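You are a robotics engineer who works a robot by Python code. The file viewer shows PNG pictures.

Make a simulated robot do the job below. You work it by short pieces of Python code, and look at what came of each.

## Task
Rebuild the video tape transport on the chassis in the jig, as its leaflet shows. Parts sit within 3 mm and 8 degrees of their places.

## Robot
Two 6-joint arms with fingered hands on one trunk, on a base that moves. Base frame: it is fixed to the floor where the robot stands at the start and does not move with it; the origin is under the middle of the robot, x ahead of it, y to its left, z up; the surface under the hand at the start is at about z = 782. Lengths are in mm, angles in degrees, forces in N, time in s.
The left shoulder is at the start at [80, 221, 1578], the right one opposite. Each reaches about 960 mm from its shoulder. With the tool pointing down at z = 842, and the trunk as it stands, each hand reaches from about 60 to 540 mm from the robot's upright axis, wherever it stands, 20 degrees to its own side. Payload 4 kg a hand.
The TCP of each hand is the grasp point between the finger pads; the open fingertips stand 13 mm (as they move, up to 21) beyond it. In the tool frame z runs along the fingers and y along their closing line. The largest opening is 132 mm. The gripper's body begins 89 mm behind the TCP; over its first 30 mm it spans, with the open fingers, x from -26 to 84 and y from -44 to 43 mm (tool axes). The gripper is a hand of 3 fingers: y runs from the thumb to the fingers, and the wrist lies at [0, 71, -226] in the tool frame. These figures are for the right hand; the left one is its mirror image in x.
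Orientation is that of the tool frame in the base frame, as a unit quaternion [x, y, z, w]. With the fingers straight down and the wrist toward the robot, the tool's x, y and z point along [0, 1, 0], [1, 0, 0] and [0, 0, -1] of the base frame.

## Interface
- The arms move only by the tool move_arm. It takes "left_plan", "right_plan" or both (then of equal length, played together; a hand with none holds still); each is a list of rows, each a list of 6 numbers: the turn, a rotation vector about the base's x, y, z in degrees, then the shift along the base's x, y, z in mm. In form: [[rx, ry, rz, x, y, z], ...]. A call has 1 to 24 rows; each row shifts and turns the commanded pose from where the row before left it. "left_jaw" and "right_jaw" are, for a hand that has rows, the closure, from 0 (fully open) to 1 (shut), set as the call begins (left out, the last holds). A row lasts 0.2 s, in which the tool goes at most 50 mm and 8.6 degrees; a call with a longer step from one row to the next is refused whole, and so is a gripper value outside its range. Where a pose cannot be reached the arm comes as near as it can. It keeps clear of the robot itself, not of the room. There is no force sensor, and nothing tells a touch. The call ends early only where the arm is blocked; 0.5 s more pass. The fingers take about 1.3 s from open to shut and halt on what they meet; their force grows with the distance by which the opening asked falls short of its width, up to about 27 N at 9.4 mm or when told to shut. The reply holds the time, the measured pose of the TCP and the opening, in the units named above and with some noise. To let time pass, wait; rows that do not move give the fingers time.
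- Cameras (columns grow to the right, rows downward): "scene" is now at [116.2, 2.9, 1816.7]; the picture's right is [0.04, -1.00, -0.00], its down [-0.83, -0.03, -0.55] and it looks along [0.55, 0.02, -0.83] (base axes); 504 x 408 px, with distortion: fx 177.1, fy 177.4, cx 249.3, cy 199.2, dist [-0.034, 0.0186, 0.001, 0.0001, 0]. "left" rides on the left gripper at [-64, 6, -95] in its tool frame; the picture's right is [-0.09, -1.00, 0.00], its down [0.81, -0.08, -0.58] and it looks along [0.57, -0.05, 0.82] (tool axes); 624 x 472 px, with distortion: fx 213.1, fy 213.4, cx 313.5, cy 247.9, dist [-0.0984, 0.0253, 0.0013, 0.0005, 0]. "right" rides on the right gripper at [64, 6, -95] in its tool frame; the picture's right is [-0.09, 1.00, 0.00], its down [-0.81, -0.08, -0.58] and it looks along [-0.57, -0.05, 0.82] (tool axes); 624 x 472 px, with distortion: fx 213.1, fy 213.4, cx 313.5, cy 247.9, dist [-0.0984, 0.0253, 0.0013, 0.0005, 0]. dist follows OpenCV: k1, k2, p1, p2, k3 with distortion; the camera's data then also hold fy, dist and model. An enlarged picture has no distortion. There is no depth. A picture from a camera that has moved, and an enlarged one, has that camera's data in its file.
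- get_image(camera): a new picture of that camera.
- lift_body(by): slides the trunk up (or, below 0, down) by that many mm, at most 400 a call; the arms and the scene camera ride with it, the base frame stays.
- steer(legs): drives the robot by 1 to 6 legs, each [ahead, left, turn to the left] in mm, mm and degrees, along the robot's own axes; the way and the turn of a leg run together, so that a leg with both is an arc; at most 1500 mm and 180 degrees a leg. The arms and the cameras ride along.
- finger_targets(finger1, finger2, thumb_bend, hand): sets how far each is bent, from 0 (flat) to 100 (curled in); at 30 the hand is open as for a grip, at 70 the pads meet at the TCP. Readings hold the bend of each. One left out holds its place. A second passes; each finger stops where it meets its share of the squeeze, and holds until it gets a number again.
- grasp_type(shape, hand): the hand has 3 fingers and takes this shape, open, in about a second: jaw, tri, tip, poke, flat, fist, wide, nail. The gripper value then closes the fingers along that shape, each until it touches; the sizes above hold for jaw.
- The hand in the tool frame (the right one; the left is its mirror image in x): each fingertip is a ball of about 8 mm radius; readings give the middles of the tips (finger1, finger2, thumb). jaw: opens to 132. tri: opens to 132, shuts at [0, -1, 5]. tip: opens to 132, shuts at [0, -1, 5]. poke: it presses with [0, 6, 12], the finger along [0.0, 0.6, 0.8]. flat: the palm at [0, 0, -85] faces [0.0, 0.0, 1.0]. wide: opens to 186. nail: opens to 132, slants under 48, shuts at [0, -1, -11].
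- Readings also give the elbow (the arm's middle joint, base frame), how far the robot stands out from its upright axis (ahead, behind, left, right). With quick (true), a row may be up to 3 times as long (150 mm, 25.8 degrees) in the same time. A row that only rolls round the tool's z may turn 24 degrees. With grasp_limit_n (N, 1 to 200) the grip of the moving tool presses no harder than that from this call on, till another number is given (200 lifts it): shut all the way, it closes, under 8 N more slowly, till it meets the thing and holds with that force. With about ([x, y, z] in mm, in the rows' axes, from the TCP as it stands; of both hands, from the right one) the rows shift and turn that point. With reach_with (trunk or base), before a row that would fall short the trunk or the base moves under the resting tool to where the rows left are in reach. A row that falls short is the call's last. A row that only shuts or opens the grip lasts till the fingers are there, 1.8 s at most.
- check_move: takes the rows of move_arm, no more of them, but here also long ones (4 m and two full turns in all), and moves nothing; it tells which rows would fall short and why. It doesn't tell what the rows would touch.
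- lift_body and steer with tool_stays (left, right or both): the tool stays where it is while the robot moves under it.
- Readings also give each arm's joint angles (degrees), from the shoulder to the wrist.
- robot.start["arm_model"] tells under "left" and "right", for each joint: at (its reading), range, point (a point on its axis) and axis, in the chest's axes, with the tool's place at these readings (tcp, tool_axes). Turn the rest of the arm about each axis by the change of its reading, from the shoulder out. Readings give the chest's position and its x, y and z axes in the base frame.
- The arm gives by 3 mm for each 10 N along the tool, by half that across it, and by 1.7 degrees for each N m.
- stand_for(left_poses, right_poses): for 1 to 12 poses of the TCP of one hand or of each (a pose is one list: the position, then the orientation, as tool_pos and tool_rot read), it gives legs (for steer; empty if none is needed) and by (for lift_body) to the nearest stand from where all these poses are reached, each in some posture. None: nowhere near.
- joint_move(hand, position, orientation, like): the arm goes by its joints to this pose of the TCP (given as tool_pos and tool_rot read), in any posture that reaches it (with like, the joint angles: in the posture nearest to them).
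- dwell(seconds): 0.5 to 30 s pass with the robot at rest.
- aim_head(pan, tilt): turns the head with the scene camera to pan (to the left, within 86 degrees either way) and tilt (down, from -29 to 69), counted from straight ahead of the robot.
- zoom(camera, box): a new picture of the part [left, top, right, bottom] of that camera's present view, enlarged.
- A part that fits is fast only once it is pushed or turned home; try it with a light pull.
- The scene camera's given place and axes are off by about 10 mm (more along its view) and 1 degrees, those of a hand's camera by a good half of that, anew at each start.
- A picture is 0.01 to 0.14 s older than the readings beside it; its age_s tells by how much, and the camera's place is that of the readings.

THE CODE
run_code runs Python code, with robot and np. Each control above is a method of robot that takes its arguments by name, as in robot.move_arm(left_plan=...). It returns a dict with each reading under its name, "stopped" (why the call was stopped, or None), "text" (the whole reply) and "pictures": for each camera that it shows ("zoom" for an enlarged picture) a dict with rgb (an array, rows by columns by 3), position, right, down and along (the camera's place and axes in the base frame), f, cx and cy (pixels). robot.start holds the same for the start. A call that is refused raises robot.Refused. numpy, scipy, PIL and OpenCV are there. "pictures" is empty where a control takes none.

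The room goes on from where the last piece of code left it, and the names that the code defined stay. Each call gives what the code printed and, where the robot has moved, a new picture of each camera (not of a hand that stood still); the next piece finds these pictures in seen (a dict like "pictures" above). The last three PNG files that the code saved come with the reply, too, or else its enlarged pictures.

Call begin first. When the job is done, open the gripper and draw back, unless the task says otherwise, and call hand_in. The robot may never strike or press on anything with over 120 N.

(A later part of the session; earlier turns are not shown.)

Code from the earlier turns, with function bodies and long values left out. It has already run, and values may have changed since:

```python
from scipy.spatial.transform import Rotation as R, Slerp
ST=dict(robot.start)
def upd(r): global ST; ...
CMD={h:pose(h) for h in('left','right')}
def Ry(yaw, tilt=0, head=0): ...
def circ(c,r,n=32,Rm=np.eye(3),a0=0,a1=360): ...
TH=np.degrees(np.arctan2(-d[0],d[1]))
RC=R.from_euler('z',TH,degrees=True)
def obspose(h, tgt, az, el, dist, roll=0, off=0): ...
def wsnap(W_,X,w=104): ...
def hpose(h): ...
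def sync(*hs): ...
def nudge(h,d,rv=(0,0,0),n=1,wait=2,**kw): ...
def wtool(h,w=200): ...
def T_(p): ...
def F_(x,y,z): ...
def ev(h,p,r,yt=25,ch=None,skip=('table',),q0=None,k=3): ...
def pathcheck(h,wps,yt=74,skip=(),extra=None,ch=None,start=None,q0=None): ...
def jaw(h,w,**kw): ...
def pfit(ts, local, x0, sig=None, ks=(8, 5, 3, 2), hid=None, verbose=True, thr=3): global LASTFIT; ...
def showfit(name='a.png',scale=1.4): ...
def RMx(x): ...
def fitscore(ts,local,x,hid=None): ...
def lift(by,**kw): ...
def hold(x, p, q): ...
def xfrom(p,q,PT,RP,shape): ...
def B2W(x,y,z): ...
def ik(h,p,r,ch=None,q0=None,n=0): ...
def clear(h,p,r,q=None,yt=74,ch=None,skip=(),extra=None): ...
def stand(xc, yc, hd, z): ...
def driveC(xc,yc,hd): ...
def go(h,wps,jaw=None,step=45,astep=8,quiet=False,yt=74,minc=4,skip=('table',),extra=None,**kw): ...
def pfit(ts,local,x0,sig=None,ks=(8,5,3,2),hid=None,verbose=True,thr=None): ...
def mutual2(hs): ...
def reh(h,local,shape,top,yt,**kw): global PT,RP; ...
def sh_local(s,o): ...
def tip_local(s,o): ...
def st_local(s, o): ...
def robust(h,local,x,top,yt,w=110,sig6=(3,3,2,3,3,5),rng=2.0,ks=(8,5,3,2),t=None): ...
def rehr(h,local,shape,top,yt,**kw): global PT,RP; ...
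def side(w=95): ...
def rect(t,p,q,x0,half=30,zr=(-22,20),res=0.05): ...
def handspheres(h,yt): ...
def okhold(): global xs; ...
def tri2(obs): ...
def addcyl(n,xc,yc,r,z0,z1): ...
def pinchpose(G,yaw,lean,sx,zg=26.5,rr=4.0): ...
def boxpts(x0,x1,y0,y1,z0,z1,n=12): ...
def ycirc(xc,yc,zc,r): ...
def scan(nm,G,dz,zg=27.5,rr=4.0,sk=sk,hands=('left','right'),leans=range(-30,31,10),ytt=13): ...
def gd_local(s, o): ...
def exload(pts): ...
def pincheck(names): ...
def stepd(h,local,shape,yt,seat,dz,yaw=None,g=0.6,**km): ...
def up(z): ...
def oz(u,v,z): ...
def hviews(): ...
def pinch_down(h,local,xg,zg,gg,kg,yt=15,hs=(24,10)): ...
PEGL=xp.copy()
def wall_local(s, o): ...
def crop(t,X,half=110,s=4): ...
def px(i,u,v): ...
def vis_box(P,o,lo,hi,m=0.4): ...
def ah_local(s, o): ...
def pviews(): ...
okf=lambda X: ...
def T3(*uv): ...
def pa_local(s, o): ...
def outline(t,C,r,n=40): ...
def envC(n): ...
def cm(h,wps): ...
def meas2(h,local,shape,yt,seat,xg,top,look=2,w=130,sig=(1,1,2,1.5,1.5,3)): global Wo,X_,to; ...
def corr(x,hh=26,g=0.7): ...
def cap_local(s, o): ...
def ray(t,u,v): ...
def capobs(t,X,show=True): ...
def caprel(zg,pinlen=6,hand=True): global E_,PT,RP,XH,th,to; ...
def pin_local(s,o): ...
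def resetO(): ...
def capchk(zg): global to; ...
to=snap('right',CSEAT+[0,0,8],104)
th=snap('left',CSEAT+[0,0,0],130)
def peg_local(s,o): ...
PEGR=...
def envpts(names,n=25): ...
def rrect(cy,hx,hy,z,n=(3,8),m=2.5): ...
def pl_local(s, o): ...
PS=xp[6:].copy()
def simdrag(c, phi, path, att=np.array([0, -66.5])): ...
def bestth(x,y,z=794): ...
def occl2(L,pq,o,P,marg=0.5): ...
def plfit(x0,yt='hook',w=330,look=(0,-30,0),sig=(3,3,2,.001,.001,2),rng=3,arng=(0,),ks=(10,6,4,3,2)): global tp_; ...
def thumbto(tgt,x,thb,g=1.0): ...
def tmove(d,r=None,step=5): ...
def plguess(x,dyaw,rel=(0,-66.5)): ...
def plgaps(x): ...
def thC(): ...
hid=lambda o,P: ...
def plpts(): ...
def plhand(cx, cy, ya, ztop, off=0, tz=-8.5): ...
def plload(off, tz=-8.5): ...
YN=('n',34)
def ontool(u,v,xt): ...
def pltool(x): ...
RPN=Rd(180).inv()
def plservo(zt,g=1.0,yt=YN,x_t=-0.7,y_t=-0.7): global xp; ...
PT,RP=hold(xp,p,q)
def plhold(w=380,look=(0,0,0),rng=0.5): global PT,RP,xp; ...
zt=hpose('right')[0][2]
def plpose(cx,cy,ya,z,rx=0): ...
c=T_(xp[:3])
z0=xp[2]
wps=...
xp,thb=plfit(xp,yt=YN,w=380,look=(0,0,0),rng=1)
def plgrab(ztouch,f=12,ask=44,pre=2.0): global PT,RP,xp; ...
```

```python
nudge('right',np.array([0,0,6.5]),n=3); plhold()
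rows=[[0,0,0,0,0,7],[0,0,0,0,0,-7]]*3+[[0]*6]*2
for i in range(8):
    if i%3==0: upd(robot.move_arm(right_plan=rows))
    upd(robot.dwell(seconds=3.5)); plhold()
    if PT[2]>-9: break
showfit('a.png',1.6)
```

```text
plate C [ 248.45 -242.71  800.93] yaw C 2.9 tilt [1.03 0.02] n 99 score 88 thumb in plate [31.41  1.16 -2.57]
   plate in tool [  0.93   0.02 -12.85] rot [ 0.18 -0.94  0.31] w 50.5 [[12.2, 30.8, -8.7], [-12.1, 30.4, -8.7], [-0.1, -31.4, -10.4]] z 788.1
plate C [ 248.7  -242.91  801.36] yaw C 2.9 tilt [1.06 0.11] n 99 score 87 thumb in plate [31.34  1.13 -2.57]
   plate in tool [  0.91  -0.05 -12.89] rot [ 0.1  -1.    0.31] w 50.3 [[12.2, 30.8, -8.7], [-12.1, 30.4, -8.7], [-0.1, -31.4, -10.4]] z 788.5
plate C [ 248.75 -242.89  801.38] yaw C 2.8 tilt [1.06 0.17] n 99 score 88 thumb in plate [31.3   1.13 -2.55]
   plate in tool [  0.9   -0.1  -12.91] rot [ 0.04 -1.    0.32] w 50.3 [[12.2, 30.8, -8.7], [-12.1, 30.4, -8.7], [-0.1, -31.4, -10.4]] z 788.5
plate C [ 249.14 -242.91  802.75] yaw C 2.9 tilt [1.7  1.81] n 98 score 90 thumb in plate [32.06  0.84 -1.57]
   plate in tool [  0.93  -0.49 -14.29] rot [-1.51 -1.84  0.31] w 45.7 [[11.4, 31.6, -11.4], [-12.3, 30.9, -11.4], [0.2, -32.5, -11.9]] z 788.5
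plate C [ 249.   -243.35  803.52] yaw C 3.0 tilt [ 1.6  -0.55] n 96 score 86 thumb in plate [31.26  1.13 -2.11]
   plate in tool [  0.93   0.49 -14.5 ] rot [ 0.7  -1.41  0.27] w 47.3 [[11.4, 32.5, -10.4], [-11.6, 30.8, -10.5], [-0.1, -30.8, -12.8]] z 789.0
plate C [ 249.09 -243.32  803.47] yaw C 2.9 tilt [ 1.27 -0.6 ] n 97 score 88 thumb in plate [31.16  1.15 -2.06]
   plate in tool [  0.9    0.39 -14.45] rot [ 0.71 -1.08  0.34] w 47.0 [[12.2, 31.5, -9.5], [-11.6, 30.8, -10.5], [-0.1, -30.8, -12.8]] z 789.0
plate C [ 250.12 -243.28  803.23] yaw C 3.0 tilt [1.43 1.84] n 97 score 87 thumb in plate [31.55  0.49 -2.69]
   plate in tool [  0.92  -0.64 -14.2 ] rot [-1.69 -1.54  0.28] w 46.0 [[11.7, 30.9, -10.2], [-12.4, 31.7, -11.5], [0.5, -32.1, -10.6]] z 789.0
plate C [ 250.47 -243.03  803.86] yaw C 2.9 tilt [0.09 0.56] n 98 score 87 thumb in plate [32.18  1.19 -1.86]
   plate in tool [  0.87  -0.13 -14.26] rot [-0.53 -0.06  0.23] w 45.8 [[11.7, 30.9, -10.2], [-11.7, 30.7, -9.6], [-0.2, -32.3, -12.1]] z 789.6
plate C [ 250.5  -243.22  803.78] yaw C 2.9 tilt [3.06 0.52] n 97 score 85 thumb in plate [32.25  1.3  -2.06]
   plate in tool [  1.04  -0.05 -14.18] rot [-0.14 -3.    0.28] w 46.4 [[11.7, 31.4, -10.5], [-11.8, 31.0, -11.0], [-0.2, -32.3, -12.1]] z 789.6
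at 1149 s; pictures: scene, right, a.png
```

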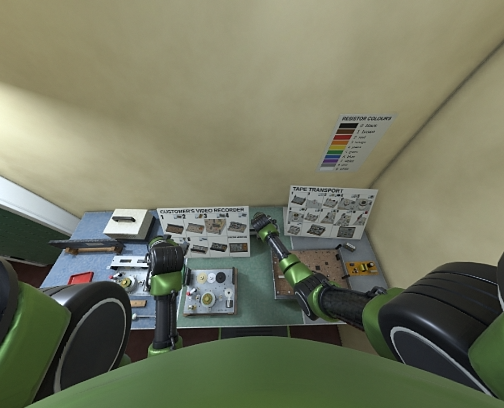

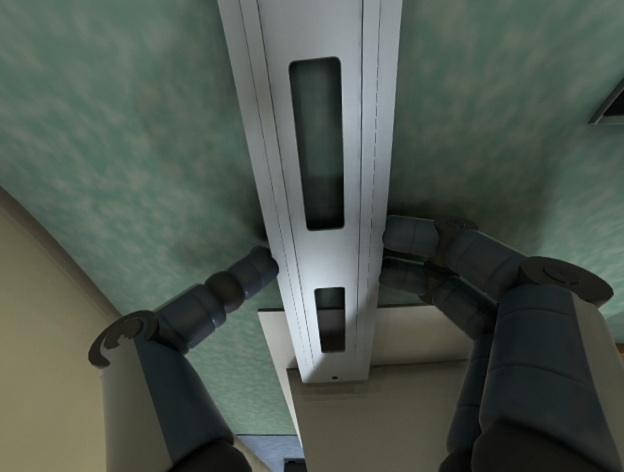

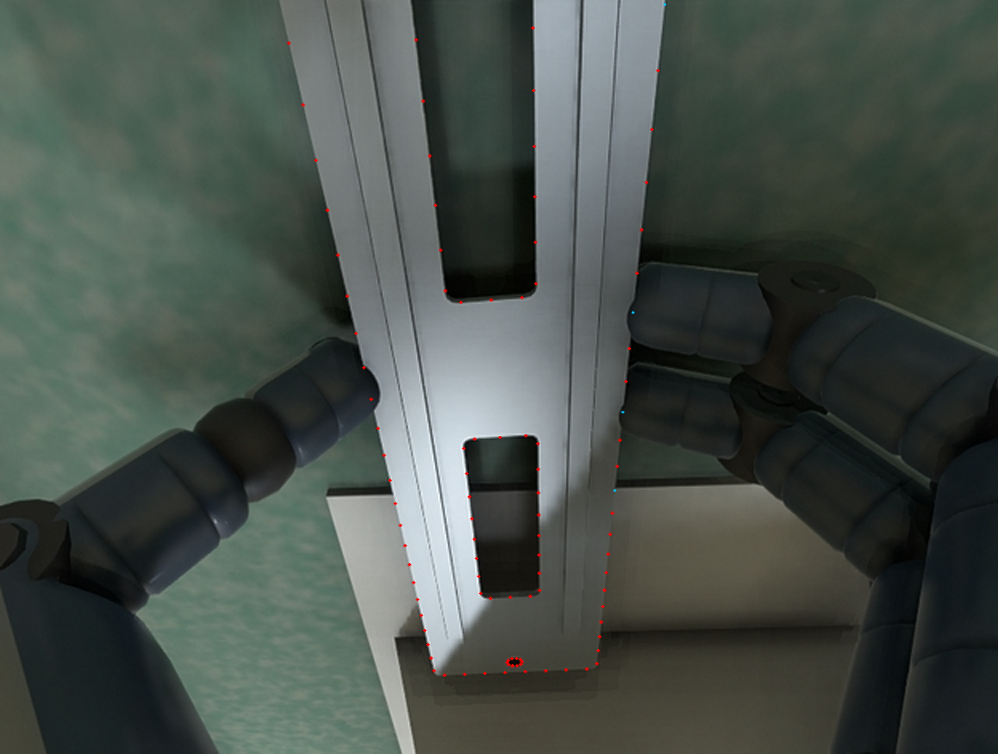

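```python
upd(robot.move_arm(right_plan=[[0]*6]*3,grasp_limit_n=200)); plhold()
for i in range(7):
    upd(robot.dwell(seconds=3)); plhold()
    if PT[2]>-9: break
```

```text
plate C [ 250.49 -243.22  803.81] yaw C 2.9 tilt [3.05 0.45] n 96 score 87 thumb in plate [32.25  1.29 -2.13]
   plate in tool [  1.04  -0.04 -14.21] rot [-0.07 -2.99  0.28] w 46.4 [[11.7, 31.4, -10.5], [-11.8, 31.0, -11.0], [-0.2, -32.3, -12.1]] z 789.6
plate C [ 250.47 -243.12  803.69] yaw C 3.0 tilt [1.46 0.07] n 98 score 87 thumb in plate [32.26  1.2  -2.08]
   plate in tool [  0.95  -0.03 -14.09] rot [ 0.11 -1.36  0.18] w 46.2 [[11.7, 31.4, -10.5], [-11.8, 30.9, -10.6], [-0.2, -32.3, -12.1]] z 789.6
plate C [ 250.46 -243.08  803.66] yaw C 3.0 tilt [ 0.37 -0.12] n 98 score 86 thumb in plate [32.27  1.2  -2.06]
   plate in tool [  0.9   -0.02 -14.06] rot [ 0.18 -0.25  0.19] w 46.5 [[11.7, 31.4, -10.5], [-11.8, 30.9, -10.6], [-0.2, -32.3, -12.1]] z 789.6
plate C [ 251.03 -243.13  803.48] yaw C 2.9 tilt [1.1 1.2] n 97 score 87 thumb in plate [31.04  1.4  -2.03]
   plate in tool [  0.98  -0.59 -13.88] rot [-1.05 -1.14  0.3 ] w 45.3 [[11.9, 31.3, -10.9], [-11.3, 31.1, -10.3], [-0.3, -31.6, -11.3]] z 789.6
plate C [ 251.06 -243.08  803.46] yaw C 2.9 tilt [1.11 1.19] n 97 score 89 thumb in plate [31.02  1.36 -2.01]
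   plate in tool [  0.94  -0.61 -13.85] rot [-1.04 -1.15  0.31] w 45.3 [[11.9, 31.3, -10.9], [-11.3, 31.1, -10.3], [-0.3, -31.6, -11.3]] z 789.6
plate C [ 250.51 -243.15  803.77] yaw C 2.9 tilt [1.41 0.43] n 97 score 87 thumb in plate [31.83  1.3  -1.95]
   plate in tool [  0.98  -0.07 -14.16] rot [-0.25 -1.35  0.3 ] w 45.7 [[11.9, 31.3, -10.9], [-11.3, 31.1, -10.3], [-0.2, -31.9, -12.1]] z 789.6
plate C [ 250.64 -243.08  803.63] yaw C 2.9 tilt [1.39 0.57] n 98 score 87 thumb in plate [31.7   1.24 -1.74]
   plate in tool [  0.91  -0.2  -14.02] rot [-0.38 -1.36  0.31] w 45.7 [[11.9, 31.3, -10.9], [-11.3, 31.1, -10.3], [-0.2, -31.9, -12.1]] z 789.6
plate C [ 250.66 -243.13  803.66] yaw C 2.9 tilt [1.37 0.66] n 98 score 88 thumb in plate [31.69  1.29 -1.72]
   plate in tool [  0.96  -0.22 -14.06] rot [-0.48 -1.34  0.31] w 45.7 [[11.9, 31.3, -10.9], [-11.3, 31.1, -10.3], [-0.2, -31.9, -12.1]] z 789.6
at 1171 s; pictures: scene, 4191_zoom.png, 4196_zoom.png, 4201_zoom.png
```

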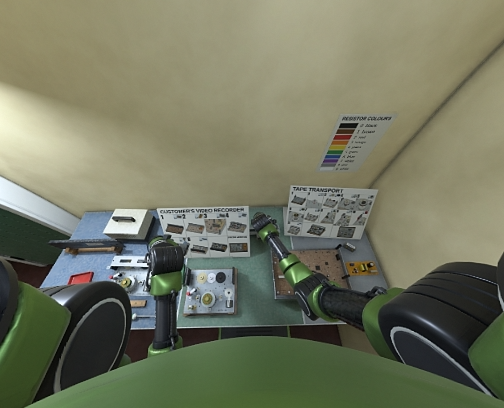

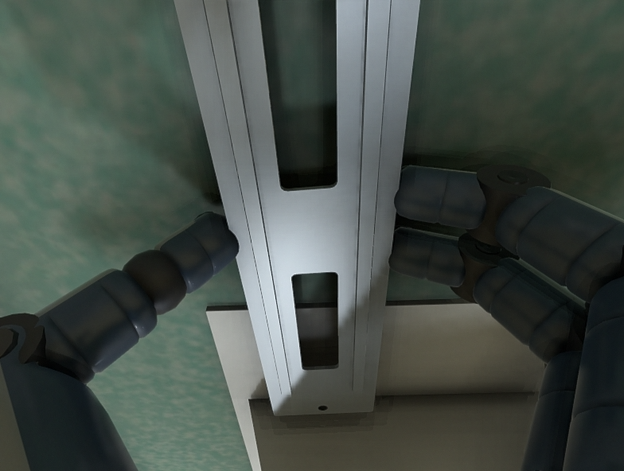

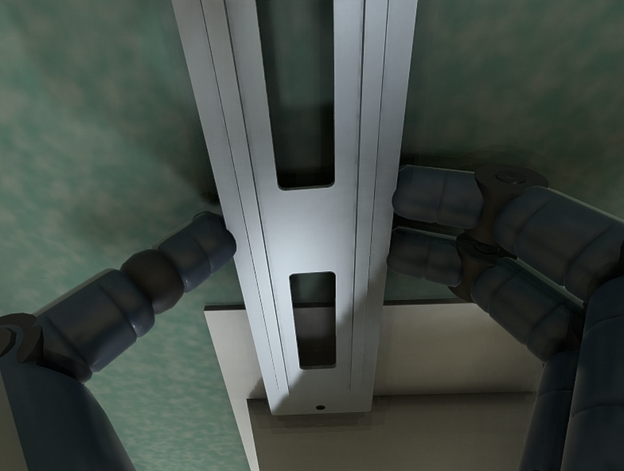

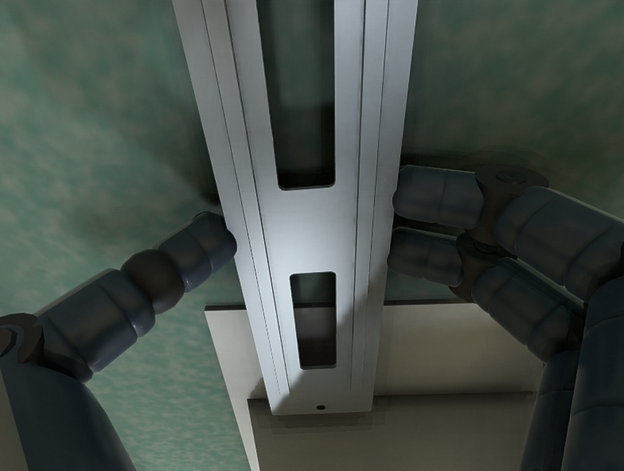

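```python
LOADP=exload(plpts())
def plpose(cx,cy,ya,z,rx=0):
    r=R.from_rotvec(RC.apply([rx,0,0]),degrees=True)*R.from_euler('z',ya+TH,degrees=True)*RP.inv(); return F_(cx,cy,z)-r.apply(PT),r
W=[(245,-250,2,818),(222,-275,-2,832),(205,-315,-6,848),(195,-322,-6,880)]
wps=[plpose(*w) for w in W]; sync()
print(pathcheck('right',wps,YN,('table',),LOADP))
for w in wps: print(ev('right',*w,YN,k=2),[a for a in clear('right',*w,None,YN,None,('table',),LOADP) if a[2]=='load'][:2])
p,q=wps[-1]; qq=ik('right',p,q,None,q0=ST['right_joint angles'])[0]; pl,ql=hpose('left')
for s in (0,30,60,90,130,170):
    d=F_(-s,0,0)-F_(0,0,0); ch=stand(-278-s,-200,0,1497)
    print(s,clear('right',p+d,q,qq,YN,ch,('table',),LOADP)[:2],clear('left',pl+d,ql,ST['left_joint angles'],30,ch,('table',))[:1])
PSEAT=np.r_[(PEGL[:2]+PEGR[:2])/2,860.2+1.5]; THP=np.degrees(np.arctan2(*(PEGL[:2]-PEGR[:2])[::-1]))-90; print(PSEAT,THP,T_(PSEAT))
for st_ in [(-448,-60,0),(-448,0,0),(-448,50,0)]:
  for zc in (1497,1578):
    ch=stand(*st_,zc); print(st_,zc,[ev('right',*plpose(6.15,0,0,z),YN,ch,k=1) for z in (862,895)])
```

```text
[((17.7, 's2board', 'load'), 25), ((-0.7, 's2board', 'load'), 26), ((-1.5, 'vcrpost', 'finger'), 25), ((9.8, 'vcrpost', 'finger'), 22)]
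([-25, 6, 0, 74, -23, -44, -147], [(20.7, 's1board', 'flange'), (39.2, 'vcrpost', 'finger')]) [(17.7, 's2board', 'load'), (22.8, 's1base', 'load')]
([-24, 1, 0, 82, -23, -48, -145], [(11.6, 'vcrpost', 'finger'), (20.2, 'vcr', 'finger')]) [(-0.7, 's2board', 'load'), (36.8, 's1base', 'load')]
([-20, -4, 0, 90, -22, -51, -147], [(-1.5, 'vcrpost', 'finger'), (17.4, 'vcr', 'finger')]) [(25.0, 's2board', 'load'), (40.4, 's1board', 'load')]
([-19, -7, 0, 98, -20, -56, -150], [(23.9, 'vcrpost', 'finger'), (45.7, 'vcr', 'finger')]) [(23.6, 's1board', 'load'), (48.7, 's2board', 'load')]
0 [(23.6, 's1board', 'load'), (23.9, 'vcrpost', 'finger')] [(129.6, 's1board', 'finger')]
30 [(16.8, 's1board', 'load'), (19.7, 'vcrpost', 'finger')] [(155.7, 's1board', 'finger')]
60 [(21.1, 's1board', 'load'), (24.9, 'vcrpost', 'load')] [(164.9, 'pegL', 'finger')]
90 [(21.9, 'vcrpost', 'load'), (26.8, 's1board', 'load')] [(166.9, 'pegL', 'finger')]
130 [(35.7, 'vcrpost', 'finger'), (41.7, 'vcr', 'finger')] [(166.8, 'sthub2', 'finger')]
170 [(41.7, 'vcr', 'finger'), (45.0, 'vcrfront', 'finger')] [(164.3, 'sthub3', 'finger')]
[ 645.68 -242.86  861.7 ] 3.854443562678469 [  6.15   0.05 861.7 ]
(-448, -60, 0) 1497 [([-43, 6, 0, 81, -32, -60, -128], [(11.2, 'stat0', 'finger')]), ([-43, 5, 0, 87, -30, -65, -131], [(28.0, 'stat0', 'finger')])]
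(-448, -60, 0) 1578 [([-43, 10, 0, 62, -38, -47, -117], [(11.2, 'stat0', 'finger')]), ([-43, 8, 0, 70, -35, -53, -122], [(28.0, 'stat0', 'finger')])]
(-448, 0, 0) 1497 [([-37, 0, 0, 88, -28, -58, -135], [(11.2, 'stat0', 'finger')]), ([-37, -1, 0, 94, -27, -62, -138], [(28.0, 'stat0', 'finger')])]
(-448, 0, 0) 1578 [([-37, 3, 0, 70, -34, -45, -125], [(11.2, 'stat0', 'finger')]), ([-37, 1, 0, 78, -31, -50, -130], [(28.0, 'stat0', 'finger')])]
(-448, 50, 0) 1497 [([-30, -5, 0, 93, -25, -55, -142], [(11.2, 'stat0', 'finger')]), ([-30, -5, 0, 99, -23, -60, -145], [(28.0, 'stat0', 'finger')])]
(-448, 50, 0) 1578 [([-30, -1, 0, 75, -30, -42, -134], [(11.2, 'stat0', 'finger')]), ([-30, -3, 0, 83, -27, -47, -138], [(28.0, 'stat0', 'finger')])]
at 1171 s; pictures: none, as the robot has not moved
```

```python
W=[(248,-247,2,820),(228,-252,0,858),(214,-275,-2,878),(208,-322,-5,886)]
wps=[plpose(*w) for w in W]
print(pathcheck('right',wps,YN,('table','s1base'),LOADP))
p,q=wps[-1]; qq=ik('right',p,q,None,q0=ST['right_joint angles'])[0]
print([clear('right',p+F_(-s,0,0)-F_(0,0,0),q,qq,YN,stand(-278-s,-200,0,1497),('table',),LOADP)[0] for s in (0,20,40,60,80,110,140,170)])
print(cm('right',wps))
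```

```text
[((18.1, 's1board', 'flange'), 26), ((18.5, 's1board', 'flange'), 25), ((18.9, 's2board', 'load'), 24), ((22.2, 's1board', 'load'), 20)]
[(28.4, 's1board', 'load'), (18.3, 's1board', 'load'), (17.2, 's1board', 'load'), (21.9, 's1board', 'load'), (20.7, 's1board', 'load'), (29.1, 'vcrpost', 'load'), (38.3, 'vcrpost', 'finger'), (47.7, 'vcr', 'finger')]
every row is in reach
right fingertips at the last pose, as now bent (base frame): [[837.0, -563.0, 881.0], [837.0, -539.0, 880.0], [900.0, -551.0, 882.0]]
at 1171 s; pictures: scene
```

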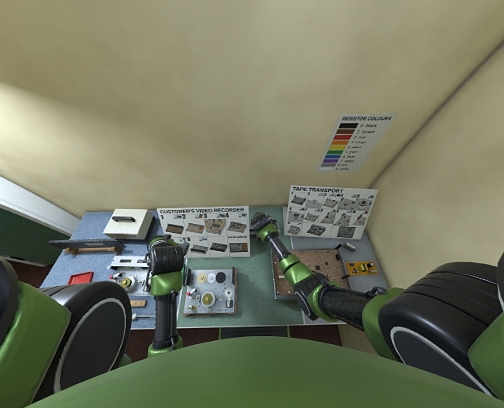

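```python
go('right',wps,step=14,astep=3,yt=YN,extra=LOADP,skip=('table','s1base'),minc=12)
plhold(); showfit('a.png',1.6)
```

```text
right at [ 868.13 -549.61  870.67] err [-0.87  0.11 -1.25] [-0.    0.03  0.31] w 45.7 q [-18, -6, 0, 98, -19, -56, -152] t 1173.8
   clearance (18.1, 's1board', 'flange')
plate C [ 207.14 -321.79  884.66] yaw C -4.7 tilt [ 0.07 -0.06] n 98 score 78 thumb in plate [31.7   1.24 -1.69]
   plate in tool [  0.92  -0.2  -13.97] rot [-0.39 -1.41  0.29] w 45.7 [[11.9, 31.3, -10.9], [-11.3, 31.1, -10.3], [-0.2, -31.9, -12.1]] z 870.7
at 1174 s; pictures: scene, right, a.png
```

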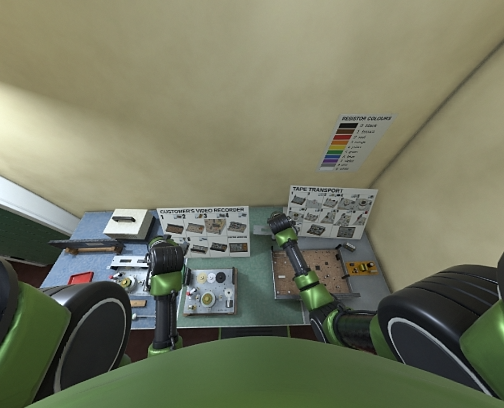

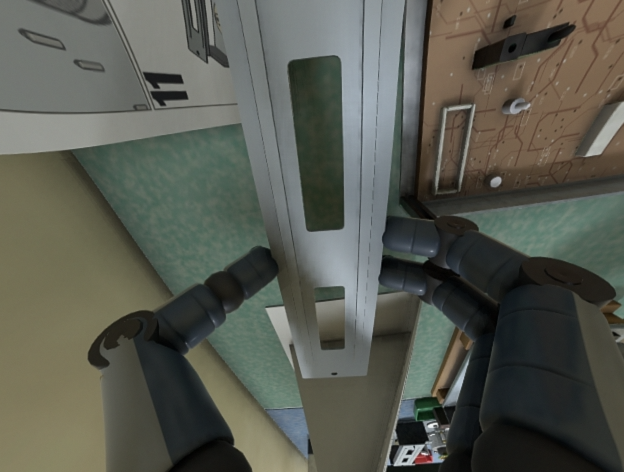

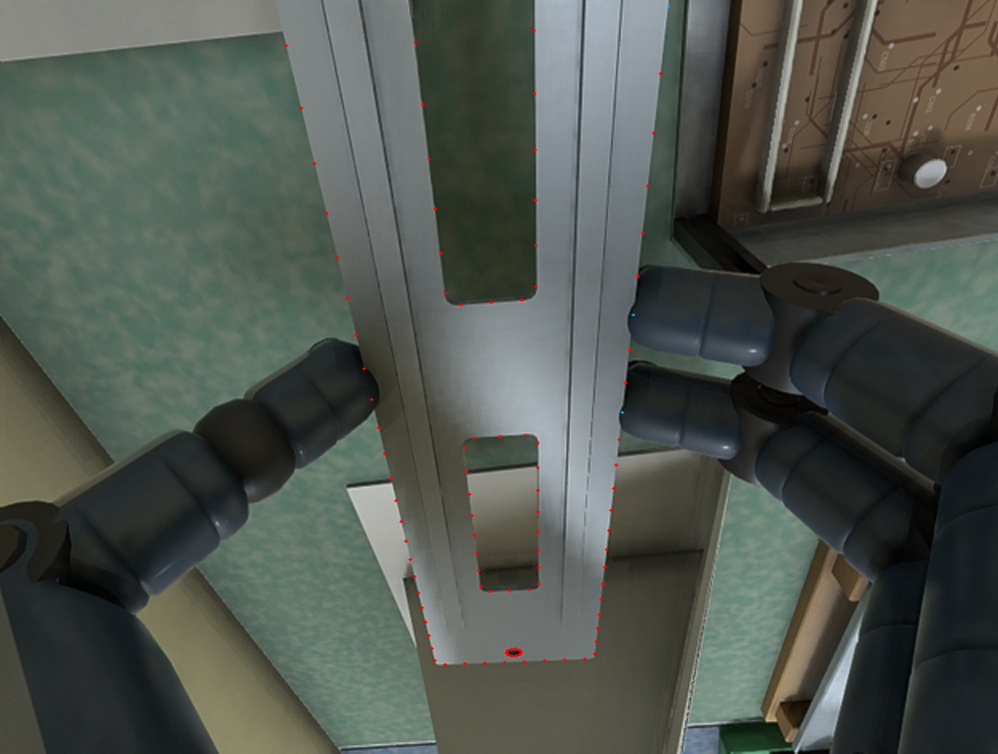

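```python
driveC(-448,-200,0); sync(); plhold()
driveC(-448,-90,0); sync(); plhold()
print(ST['chest position'])
for az,el in [(-30,12),(-40,12),(-55,12),(-30,20),(-45,20)]:
    for stb in [(-448,-90,0),(-448,0,0)]:
        po=obspose('left',F_(6.3,109,866),az,el,250,-10); print(az,el,stb,ev('left',*po,48,stand(*stb,1497),k=1))
```

```text
base [203.2, -471.7, 3.8] t 1175.5 L [ 545.7  -148.24 1050.03] R [ 693.8  -558.18  868.58]
plate C [  32.74 -318.42  882.62] yaw C -4.7 tilt [-0.07  0.33] n 98 score 78 thumb in plate [31.64  1.26 -1.62]
   plate in tool [  0.95  -0.27 -14.02] rot [-0.6  -1.43  0.27] w 45.7 [[11.9, 31.3, -10.9], [-11.3, 31.1, -10.3], [-0.2, -31.9, -12.1]] z 868.6
base [202.7, -364.2, 4.1] t 1177.2 L [ 536.31  -38.43 1051.11] R [ 686.04 -447.31  869.42]
plate C [  32.54 -207.25  883.46] yaw C -4.8 tilt [-0.17  0.16] n 98 score 80 thumb in plate [31.65  1.26 -1.63]
   plate in tool [  0.94  -0.26 -14.01] rot [-0.57 -1.4   0.28] w 45.7 [[11.9, 31.3, -10.9], [-11.3, 31.1, -10.3], [-0.2, -31.9, -12.1]] z 869.4
[201.5, -358.6, 1496.0]
-30 12 (-448, -90, 0) ([41, -34, 0, 113, 39, -38, -171], [(52.0, 'other', 'finger')])
-30 12 (-448, 0, 0) ([4, -39, 0, 115, -14, -25, -103], [(52.0, 'other', 'finger')])
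-40 12 (-448, -90, 0) None
-40 12 (-448, 0, 0) ([20, -34, 0, 113, 29, -32, -156], [(45.1, 'other', 'finger')])
-55 12 (-448, -90, 0) ([46, -16, 0, 101, 49, -64, 167], [(39.2, 'other', 'finger')])
-55 12 (-448, 0, 0) None
-30 20 (-448, -90, 0) ([30, -34, 0, 119, 15, -41, -149], [(66.7, 'redcap4', 'finger')])
-30 20 (-448, 0, 0) ([-3, -37, 0, 120, -22, -41, -96], [(66.7, 'redcap4', 'finger')])
-45 20 (-448, -90, 0) None
-45 20 (-448, 0, 0) ([16, -31, 0, 117, 15, -43, -148], [(57.7, 'other', 'finger')])
at 1177 s; pictures: scene, right, left, 4224_zoom.png, 4233_zoom.png
```

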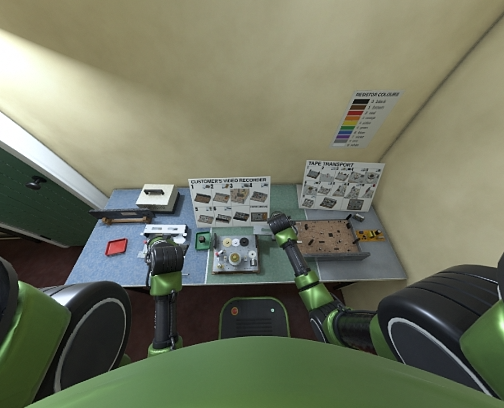

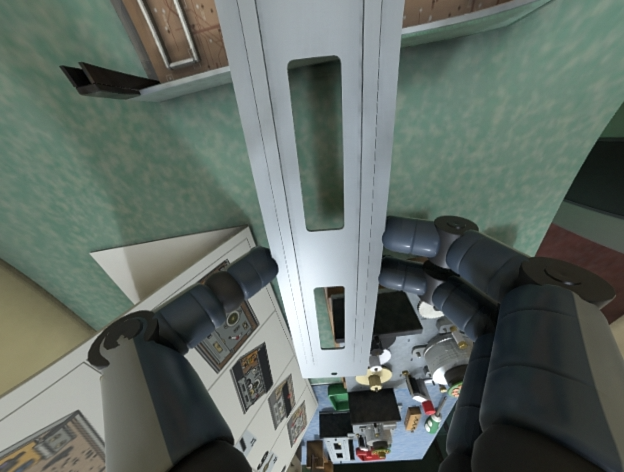

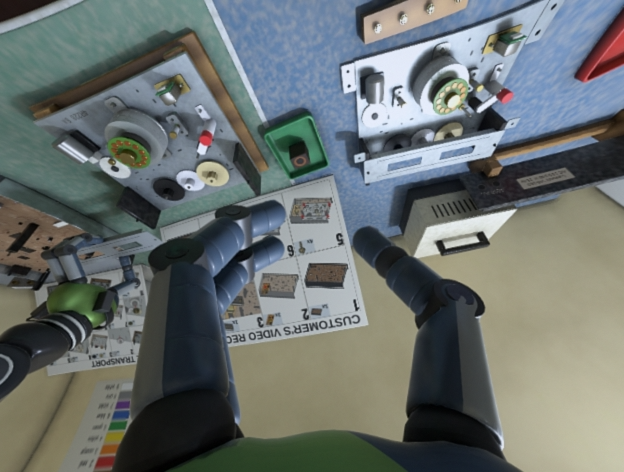

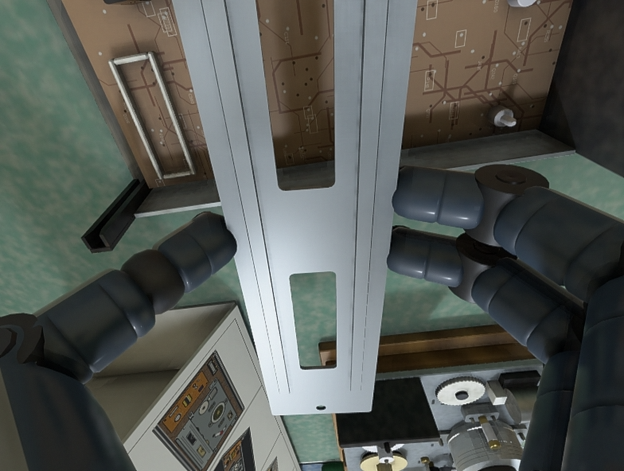

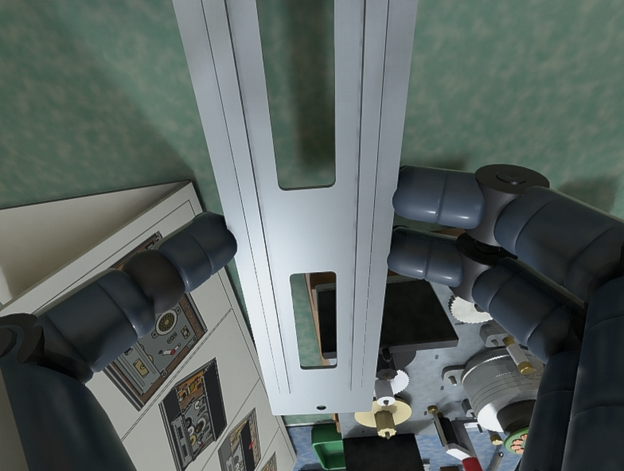

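```python
for stb in [(-448,60,0),(-448,110,0)]:
    ch=stand(*stb,1575); print(stb,[ev('right',*plpose(6.15,0,0,z),YN,ch,k=1) for z in (862,895)])
    for az,el,tg in [(-25,15,109),(-40,15,109),(-25,24,109),(-40,24,109),(-50,20,109),(-25,20,0),(-35,15,-109)]:
        po=obspose('left',F_(6.3,tg,866),az,el,260 if tg>50 else 340,-10); print('  ',az,el,tg,ev('left',*po,48,ch,k=1))
```

```text
(-448, 60, 0) [([-29, -2, 0, 77, -29, -42, -136], [(11.1, 'stat0', 'finger')]), ([-29, -4, 0, 84, -26, -47, -140], [(27.9, 'stat0', 'finger')])]
   -25 15 109 ([-35, -33, 0, 101, -54, -49, -38], [(62.0, 'ahblock', 'finger')])
   -40 15 109 ([-4, -32, 0, 101, -15, -20, -104], [(48.8, 'other', 'finger')])
   -25 24 109 ([-34, -31, 0, 108, -43, -59, -56], [(75.7, 'redcap4', 'finger')])
   -40 24 109 ([-12, -30, 0, 107, -24, -38, -97], [(68.0, 'other', 'finger')])
   -50 20 109 ([4, -27, 0, 103, 11, -30, -142], [(55.5, 'other', 'finger')])
   -25 20 0 ([-70, -31, 0, 109, -46, -83, -28], [(93.4, 'ahblock', 'finger')])
   -35 15 -109 ([-72, -24, 0, 100, -51, -74, -28], [(52.2, 'stat3', 'finger')])
(-448, 110, 0) [([-21, -5, 0, 80, -23, -39, -146], [(11.1, 'stat0', 'finger')]), ([-21, -7, 0, 88, -21, -44, -149], [(27.9, 'stat0', 'finger')])]
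   -25 15 109 ([-50, -29, 0, 99, -54, -61, -31], [(62.0, 'ahblock', 'finger')])
   -40 15 109 ([-23, -30, 0, 100, -42, -30, -67], [(48.8, 'other', 'finger')])
   -25 24 109 ([-46, -26, 0, 105, -44, -69, -48], [(75.7, 'redcap4', 'finger')])
   -40 24 109 ([-27, -28, 0, 106, -35, -47, -78], [(68.0, 'other', 'finger')])
   -50 20 109 ([-11, -27, 0, 102, -11, -30, -112], [(55.5, 'other', 'finger')])
   -25 20 0 ([-75, -24, 0, 105, -46, -89, -27], [(93.4, 'ahblock', 'finger')])
   -35 15 -109 ([-75, -17, 0, 95, -51, -77, -28], [(52.2, 'stat3', 'finger')])
at 1177 s; pictures: none, as the robot has not moved
```

```python
nudge('right',np.array([0,0,11.]),n=2)
lift(78,tool_stays='right'); plhold()
p,q=hpose('right'); pl,ql=hpose('left')
cs=[(clear('right',p+F_(0,s,0)-F_(0,0,0),q,ST['right_joint angles'],YN,stand(-448,-90+s,0,1575),('table',),LOADP)[0],clear('left',pl+F_(0,s,0)-F_(0,0,0),ql,ST['left_joint angles'],30,stand(-448,-90+s,0,1575),('table',))[0][0]) for s in np.linspace(0,200,11)]
print(cs); assert min(c[0][0] for c in cs)>12
driveC(-448,110,0); sync(); plhold()
po=obspose('left',F_(6.3,100,866),-35,22,265,-10)
wl=[(B2W(370,260,1040),Ry(-115,30,-22)),po]
print(pathcheck('left',wl,48,('table',)),[round(mutual2([('right',*hpose('right'),YN),('left',*w,48)])) for w in wl]); print(cm('left',wl))
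```

```text
chest [201.6, -361.8, 1574.2] L [ 537.51  -40.21 1129.21] R [ 686.12 -448.43  880.02]
plate C [  32.55 -208.41  894.  ] yaw C -4.8 tilt [0.   0.09] n 98 score 77 thumb in plate [31.66  1.26 -1.68]
   plate in tool [  0.95  -0.25 -13.96] rot [-0.39 -1.47  0.28] w 45.7 [[11.9, 31.3, -10.9], [-11.3, 31.1, -10.3], [-0.2, -31.9, -12.1]] z 880.0
[((20.7, 'pegR', 'load'), 263.9), ((20.0, 'pegR', 'load'), 271.0), ((19.4, 'pegR', 'load'), 269.8), ((18.9, 'pegR', 'load'), 267.5), ((16.3, 'pegR', 'finger'), 266.7), ((17.9, 'pegR', 'finger'), 266.7), ((18.1, 'pegR', 'load'), 266.7), ((18.1, 'pegR', 'load'), 266.7), ((18.1, 'pegR', 'load'), 266.7), ((18.1, 'pegR', 'load'), 266.7), ((18.2, 'pegR', 'load'), 266.7)]
base [181.4, -155.4, 4.0] t 1182.3 L [ 522.01  159.35 1130.51] R [ 668.71 -248.61  881.36]
plate C [ 28.89  -7.86 895.28] yaw C -4.8 tilt [0.16 0.27] n 97 score 81 thumb in plate [31.64  1.23 -1.54]
   plate in tool [  0.91  -0.27 -13.91] rot [-0.54 -1.49  0.29] w 45.7 [[11.9, 31.3, -10.9], [-11.3, 31.1, -10.3], [-0.2, -31.9, -12.1]] z 881.4
[((181.9, 'other', 'finger'), 6), ((71.5, 'other', 'finger'), 19)] [269, 136]
every row is in reach
left fingertips at the last pose, as now bent (base frame): [[504.0, -81.0, 909.0], [521.0, -92.0, 922.0], [546.0, -41.0, 909.0]]
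at 1182 s; pictures: scene, right, left, 4242_zoom.png, 4253_zoom.png
```

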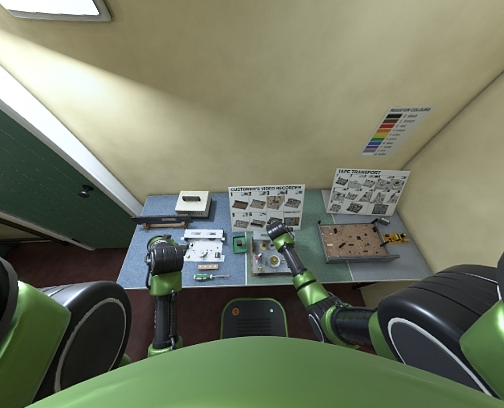

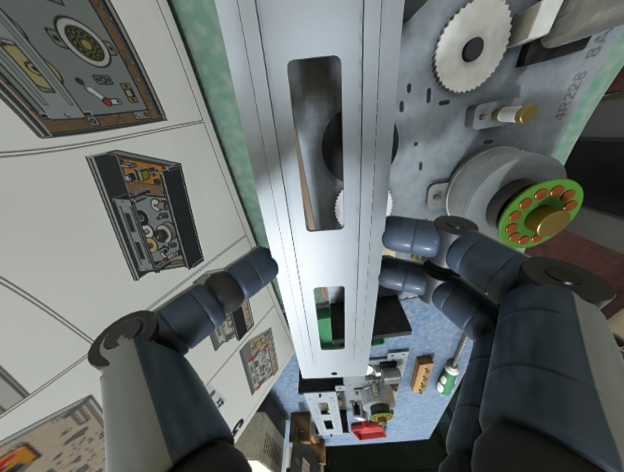

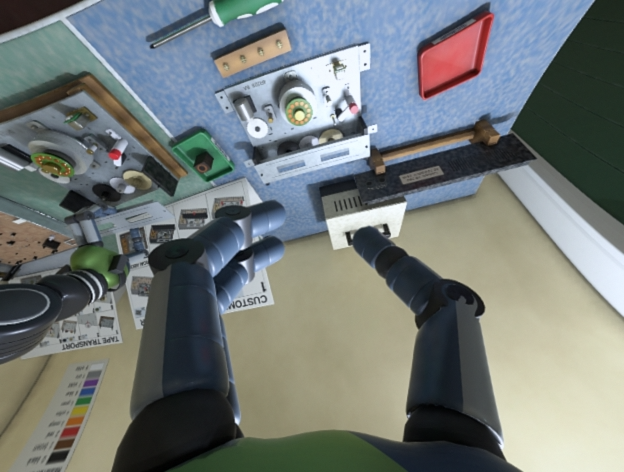

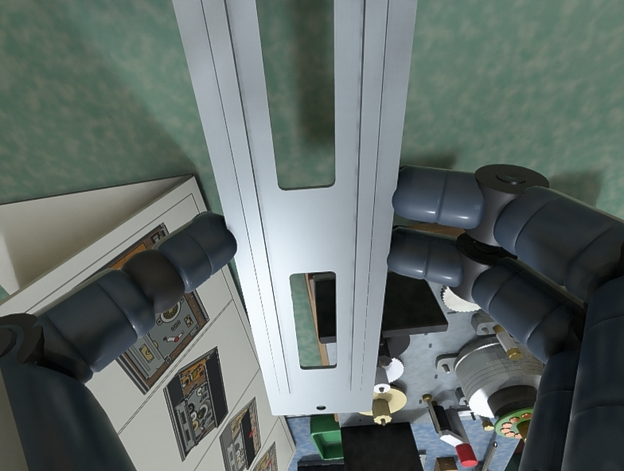

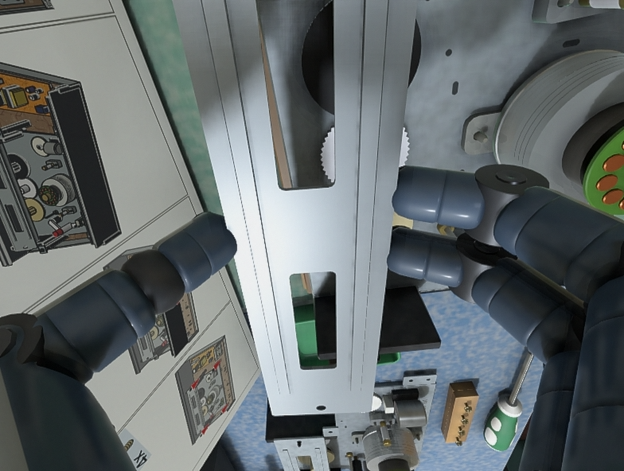

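```python
go('left',wl,jaw=1-80/132,step=35,yt=48)
go('right',[plpose(6.15,0.05,THP-TH,886)],step=10,astep=2,yt=YN,extra=LOADP,minc=6)
Wh=wtool('right',180); Wo=wtool('left',130); print(Wh['n'],Wo['n'],Wh['wtcp'][0]-hpose('right')[0],Wo['wtcp'][0]-hpose('left')[0])
HL=np.r_[PEGL[:2],872]
def plmeas(show=True,upd_=True):
    global Wh,Wo,th,to,to2,X_,PT,RP
    Wh=wtool('right',180); Wo=wtool('left',130); p,q=Wh['wtcp']; x0=xfrom(p,q,PT,RP,PS)
    th=wsnap(Wh,x0[:3]+RMx(x0).apply([0,15,0]),380); to=wsnap(Wo,x0[:3]+RMx(x0).apply([0,95,-8]),104); to2=wsnap(Wo,x0[:3]+RMx(x0).apply([0,-40,-4]),130)
    L=handspheres('right',YN)[:36]; hid=lambda o,P:occl2(L,(p,q),o,P)
    x=pfit([th,to,to2],pl_local,x0,[3,3,3,3,3,3]+[.001]*7,(6,4,3,2),hid,False); X_=x
    hl=x[:3]+RMx(x).apply([0,109.2,-1.5]); hr=x[:3]+RMx(x).apply([0,-109.2,-1.5])
    print('marks',Wh['n'],Wo['n'],'n',[int(o.sum()) for _,_,o in LASTFIT],'L',RC.inv().apply(hl-np.r_[PEGL[:2],860.1]),'R',RC.inv().apply(hr-np.r_[PEGR[:2],860.3]),'tilt',x[3:5],'yaw %.2f'%(x[5]-THP),'d',x[:3]-x0[:3])
    return x
x=plmeas(); showfit('a.png',1.3)
```

```text
left at [530.96 -60.57 917.89] err [2.51 4.34 1.25] [-0.34 -0.03  0.18] w 78.7 q [-35, -29, 0, 106, -42, -52, -62] t 1185.3
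   clearance (71.5, 'other', 'finger')
right at [ 646.1  -240.56  871.96] err [ 0.59  1.77 -0.11] [-0.05  0.08 -0.18] w 46.7 q [-20, -7, 0, 86, -21, -43, -150] t 1187.2
   clearance (15.6, 'wL', 'load')
4 6 [ 1.46 -0.92 -0.45] [-0.57  2.21 -0.24]
marks 4 6 n [71, 35, 57] L [ 2.11  0.52 24.19] R [ 2.04  0.54 23.74] tilt [-0.07  2.01] yaw -0.02 d [ 0.05 -0.2   0.29]
at 1187 s; pictures: scene, right, left, a.png
```

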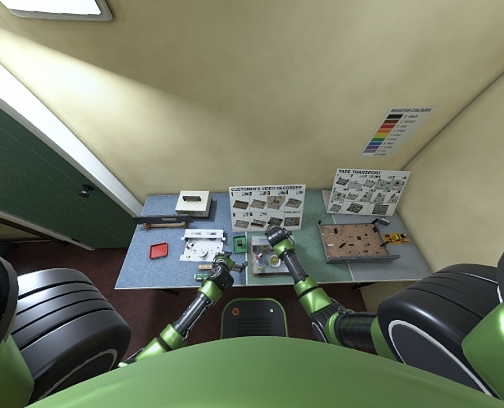

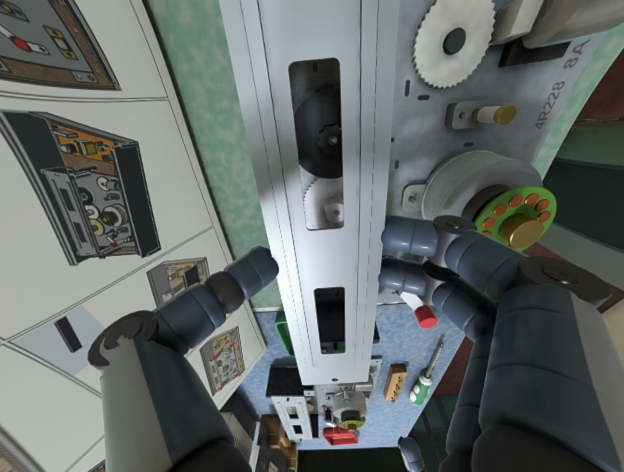

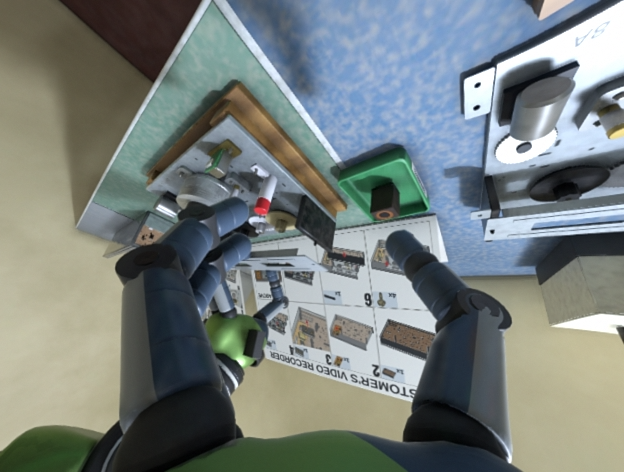

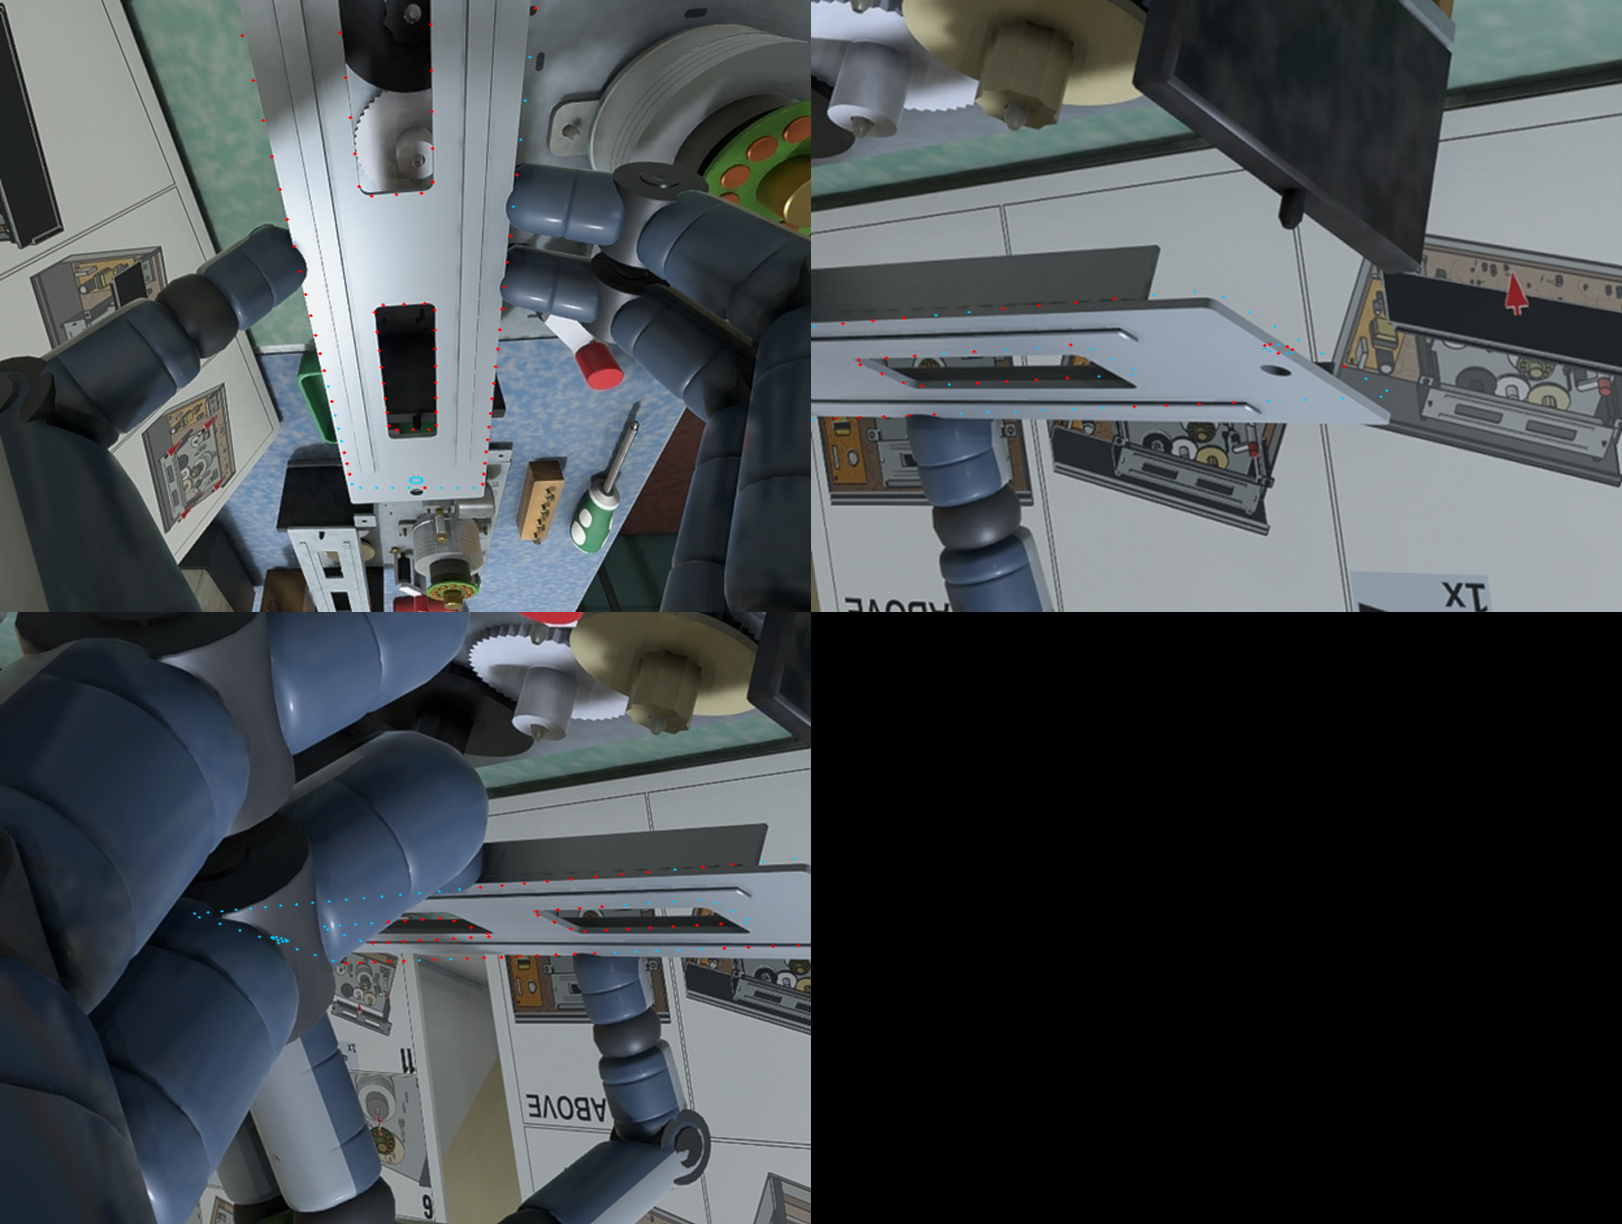

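```python
def inhand(t,pq):
    global PT,RP
    p,q=pq; L=handspheres('right',YN)[:36]; hid=lambda o,P:occl2(L,(p,q),o,P); best=None; xb=xfrom(p,q,PT,RP,PS)
    for dp in (0,-1,1,-2,2,-3,3):
        for dr in (0,-1.5,1.5):
            x0=xb.copy(); x0[3:5]+=RC.apply([dp,dr,0])[:2]
            try: x1=pfit([t],pl_local,x0,[1,1,1,2,2,1]+[.001]*7,(6,4,3,2),hid,False)
            except Exception: continue
            s_=fitscore([t],pl_local,x1,hid)
            if best is None or s_>best[0]: best=(s_,x1)
    x=best[1]; PT,RP=hold(x,p,q); print(' in hand',PT,(RP*RPN.inv()).as_rotvec(degrees=True),'score %.0f'%best[0],'w',ST['right_gripper_width']); return x
def plmeas():
    global Wh,Wo,th,to,to2,X_,PT,RP,HLe,HRe
    Wh=wtool('right',180); Wo=wtool('left',130); p,q=Wh['wtcp']; x0=xfrom(p,q,PT,RP,PS)
    th=wsnap(Wh,x0[:3]+RMx(x0).apply([0,8,0]),380); to=wsnap(Wo,x0[:3]+RMx(x0).apply([0,92,-8]),104)
    x0=inhand(th,(p,q)); L=handspheres('right',YN)[:36]; hid=lambda o,P:occl2(L,(p,q),o,P)
    xo=pfit([to],pl_local,x0,[2,2,2,.3,.5,.3]+[.001]*7,(10,6,4,3,2),hid,False); fo=list(LASTFIT)
    x=pfit([th,to],pl_local,x0,[2,2,2,1,1,1]+[.001]*7,(8,6,4,3,2),hid,False); X_=x
    for nm,y in (('hand',x0),('obs ',xo),('both',x)):
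        hl=y[:3]+RMx(y).apply([0,109.2,-1.5]); hr=y[:3]+RMx(y).apply([0,-109.2,-1.5]); HLe=RC.inv().apply(hl-np.r_[PEGL[:2],860.1]); HRe=RC.inv().apply(hr-np.r_[PEGR[:2],860.3])
        print('  ',nm,'L',HLe,'R',HRe,'tilt',y[3:5],'yaw %.2f'%(y[5]-THP))
    print('   marks',Wh['n'],Wo['n'],'n',[int(o.sum()) for _,_,o in LASTFIT])
    pg=np.vstack([circ(np.r_[PEGL[:2],865.94],0.99,8)[0],circ(np.r_[PEGL[:2],863.5],1.92,10)[0]])
    LASTFIT[:]=[(t,np.vstack([P,pg]),np.r_[ok,np.ones(len(pg),bool)]) for t,P,ok in LASTFIT]
    return x
x=plmeas(); showfit('a.png',1.4)
```

```text
in hand [  1.08  -0.17 -13.93] [ 0.23 -3.92  0.32] score 85 w 46.7
   hand L [ 2.41  0.48 28.6 ] R [ 1.63  0.71 18.92] tilt [ 2.54 -0.72] yaw -0.22
   obs  L [ 2.42  0.61 27.64] R [ 1.64  0.8  19.12] tilt [ 2.21 -0.41] yaw -0.22
   both L [ 2.24  0.82 27.74] R [ 1.78  1.01 19.08] tilt [ 2.25 -0.39] yaw -0.13
   marks 4 5 n [96, 72]
at 1187 s; pictures: a.png
```

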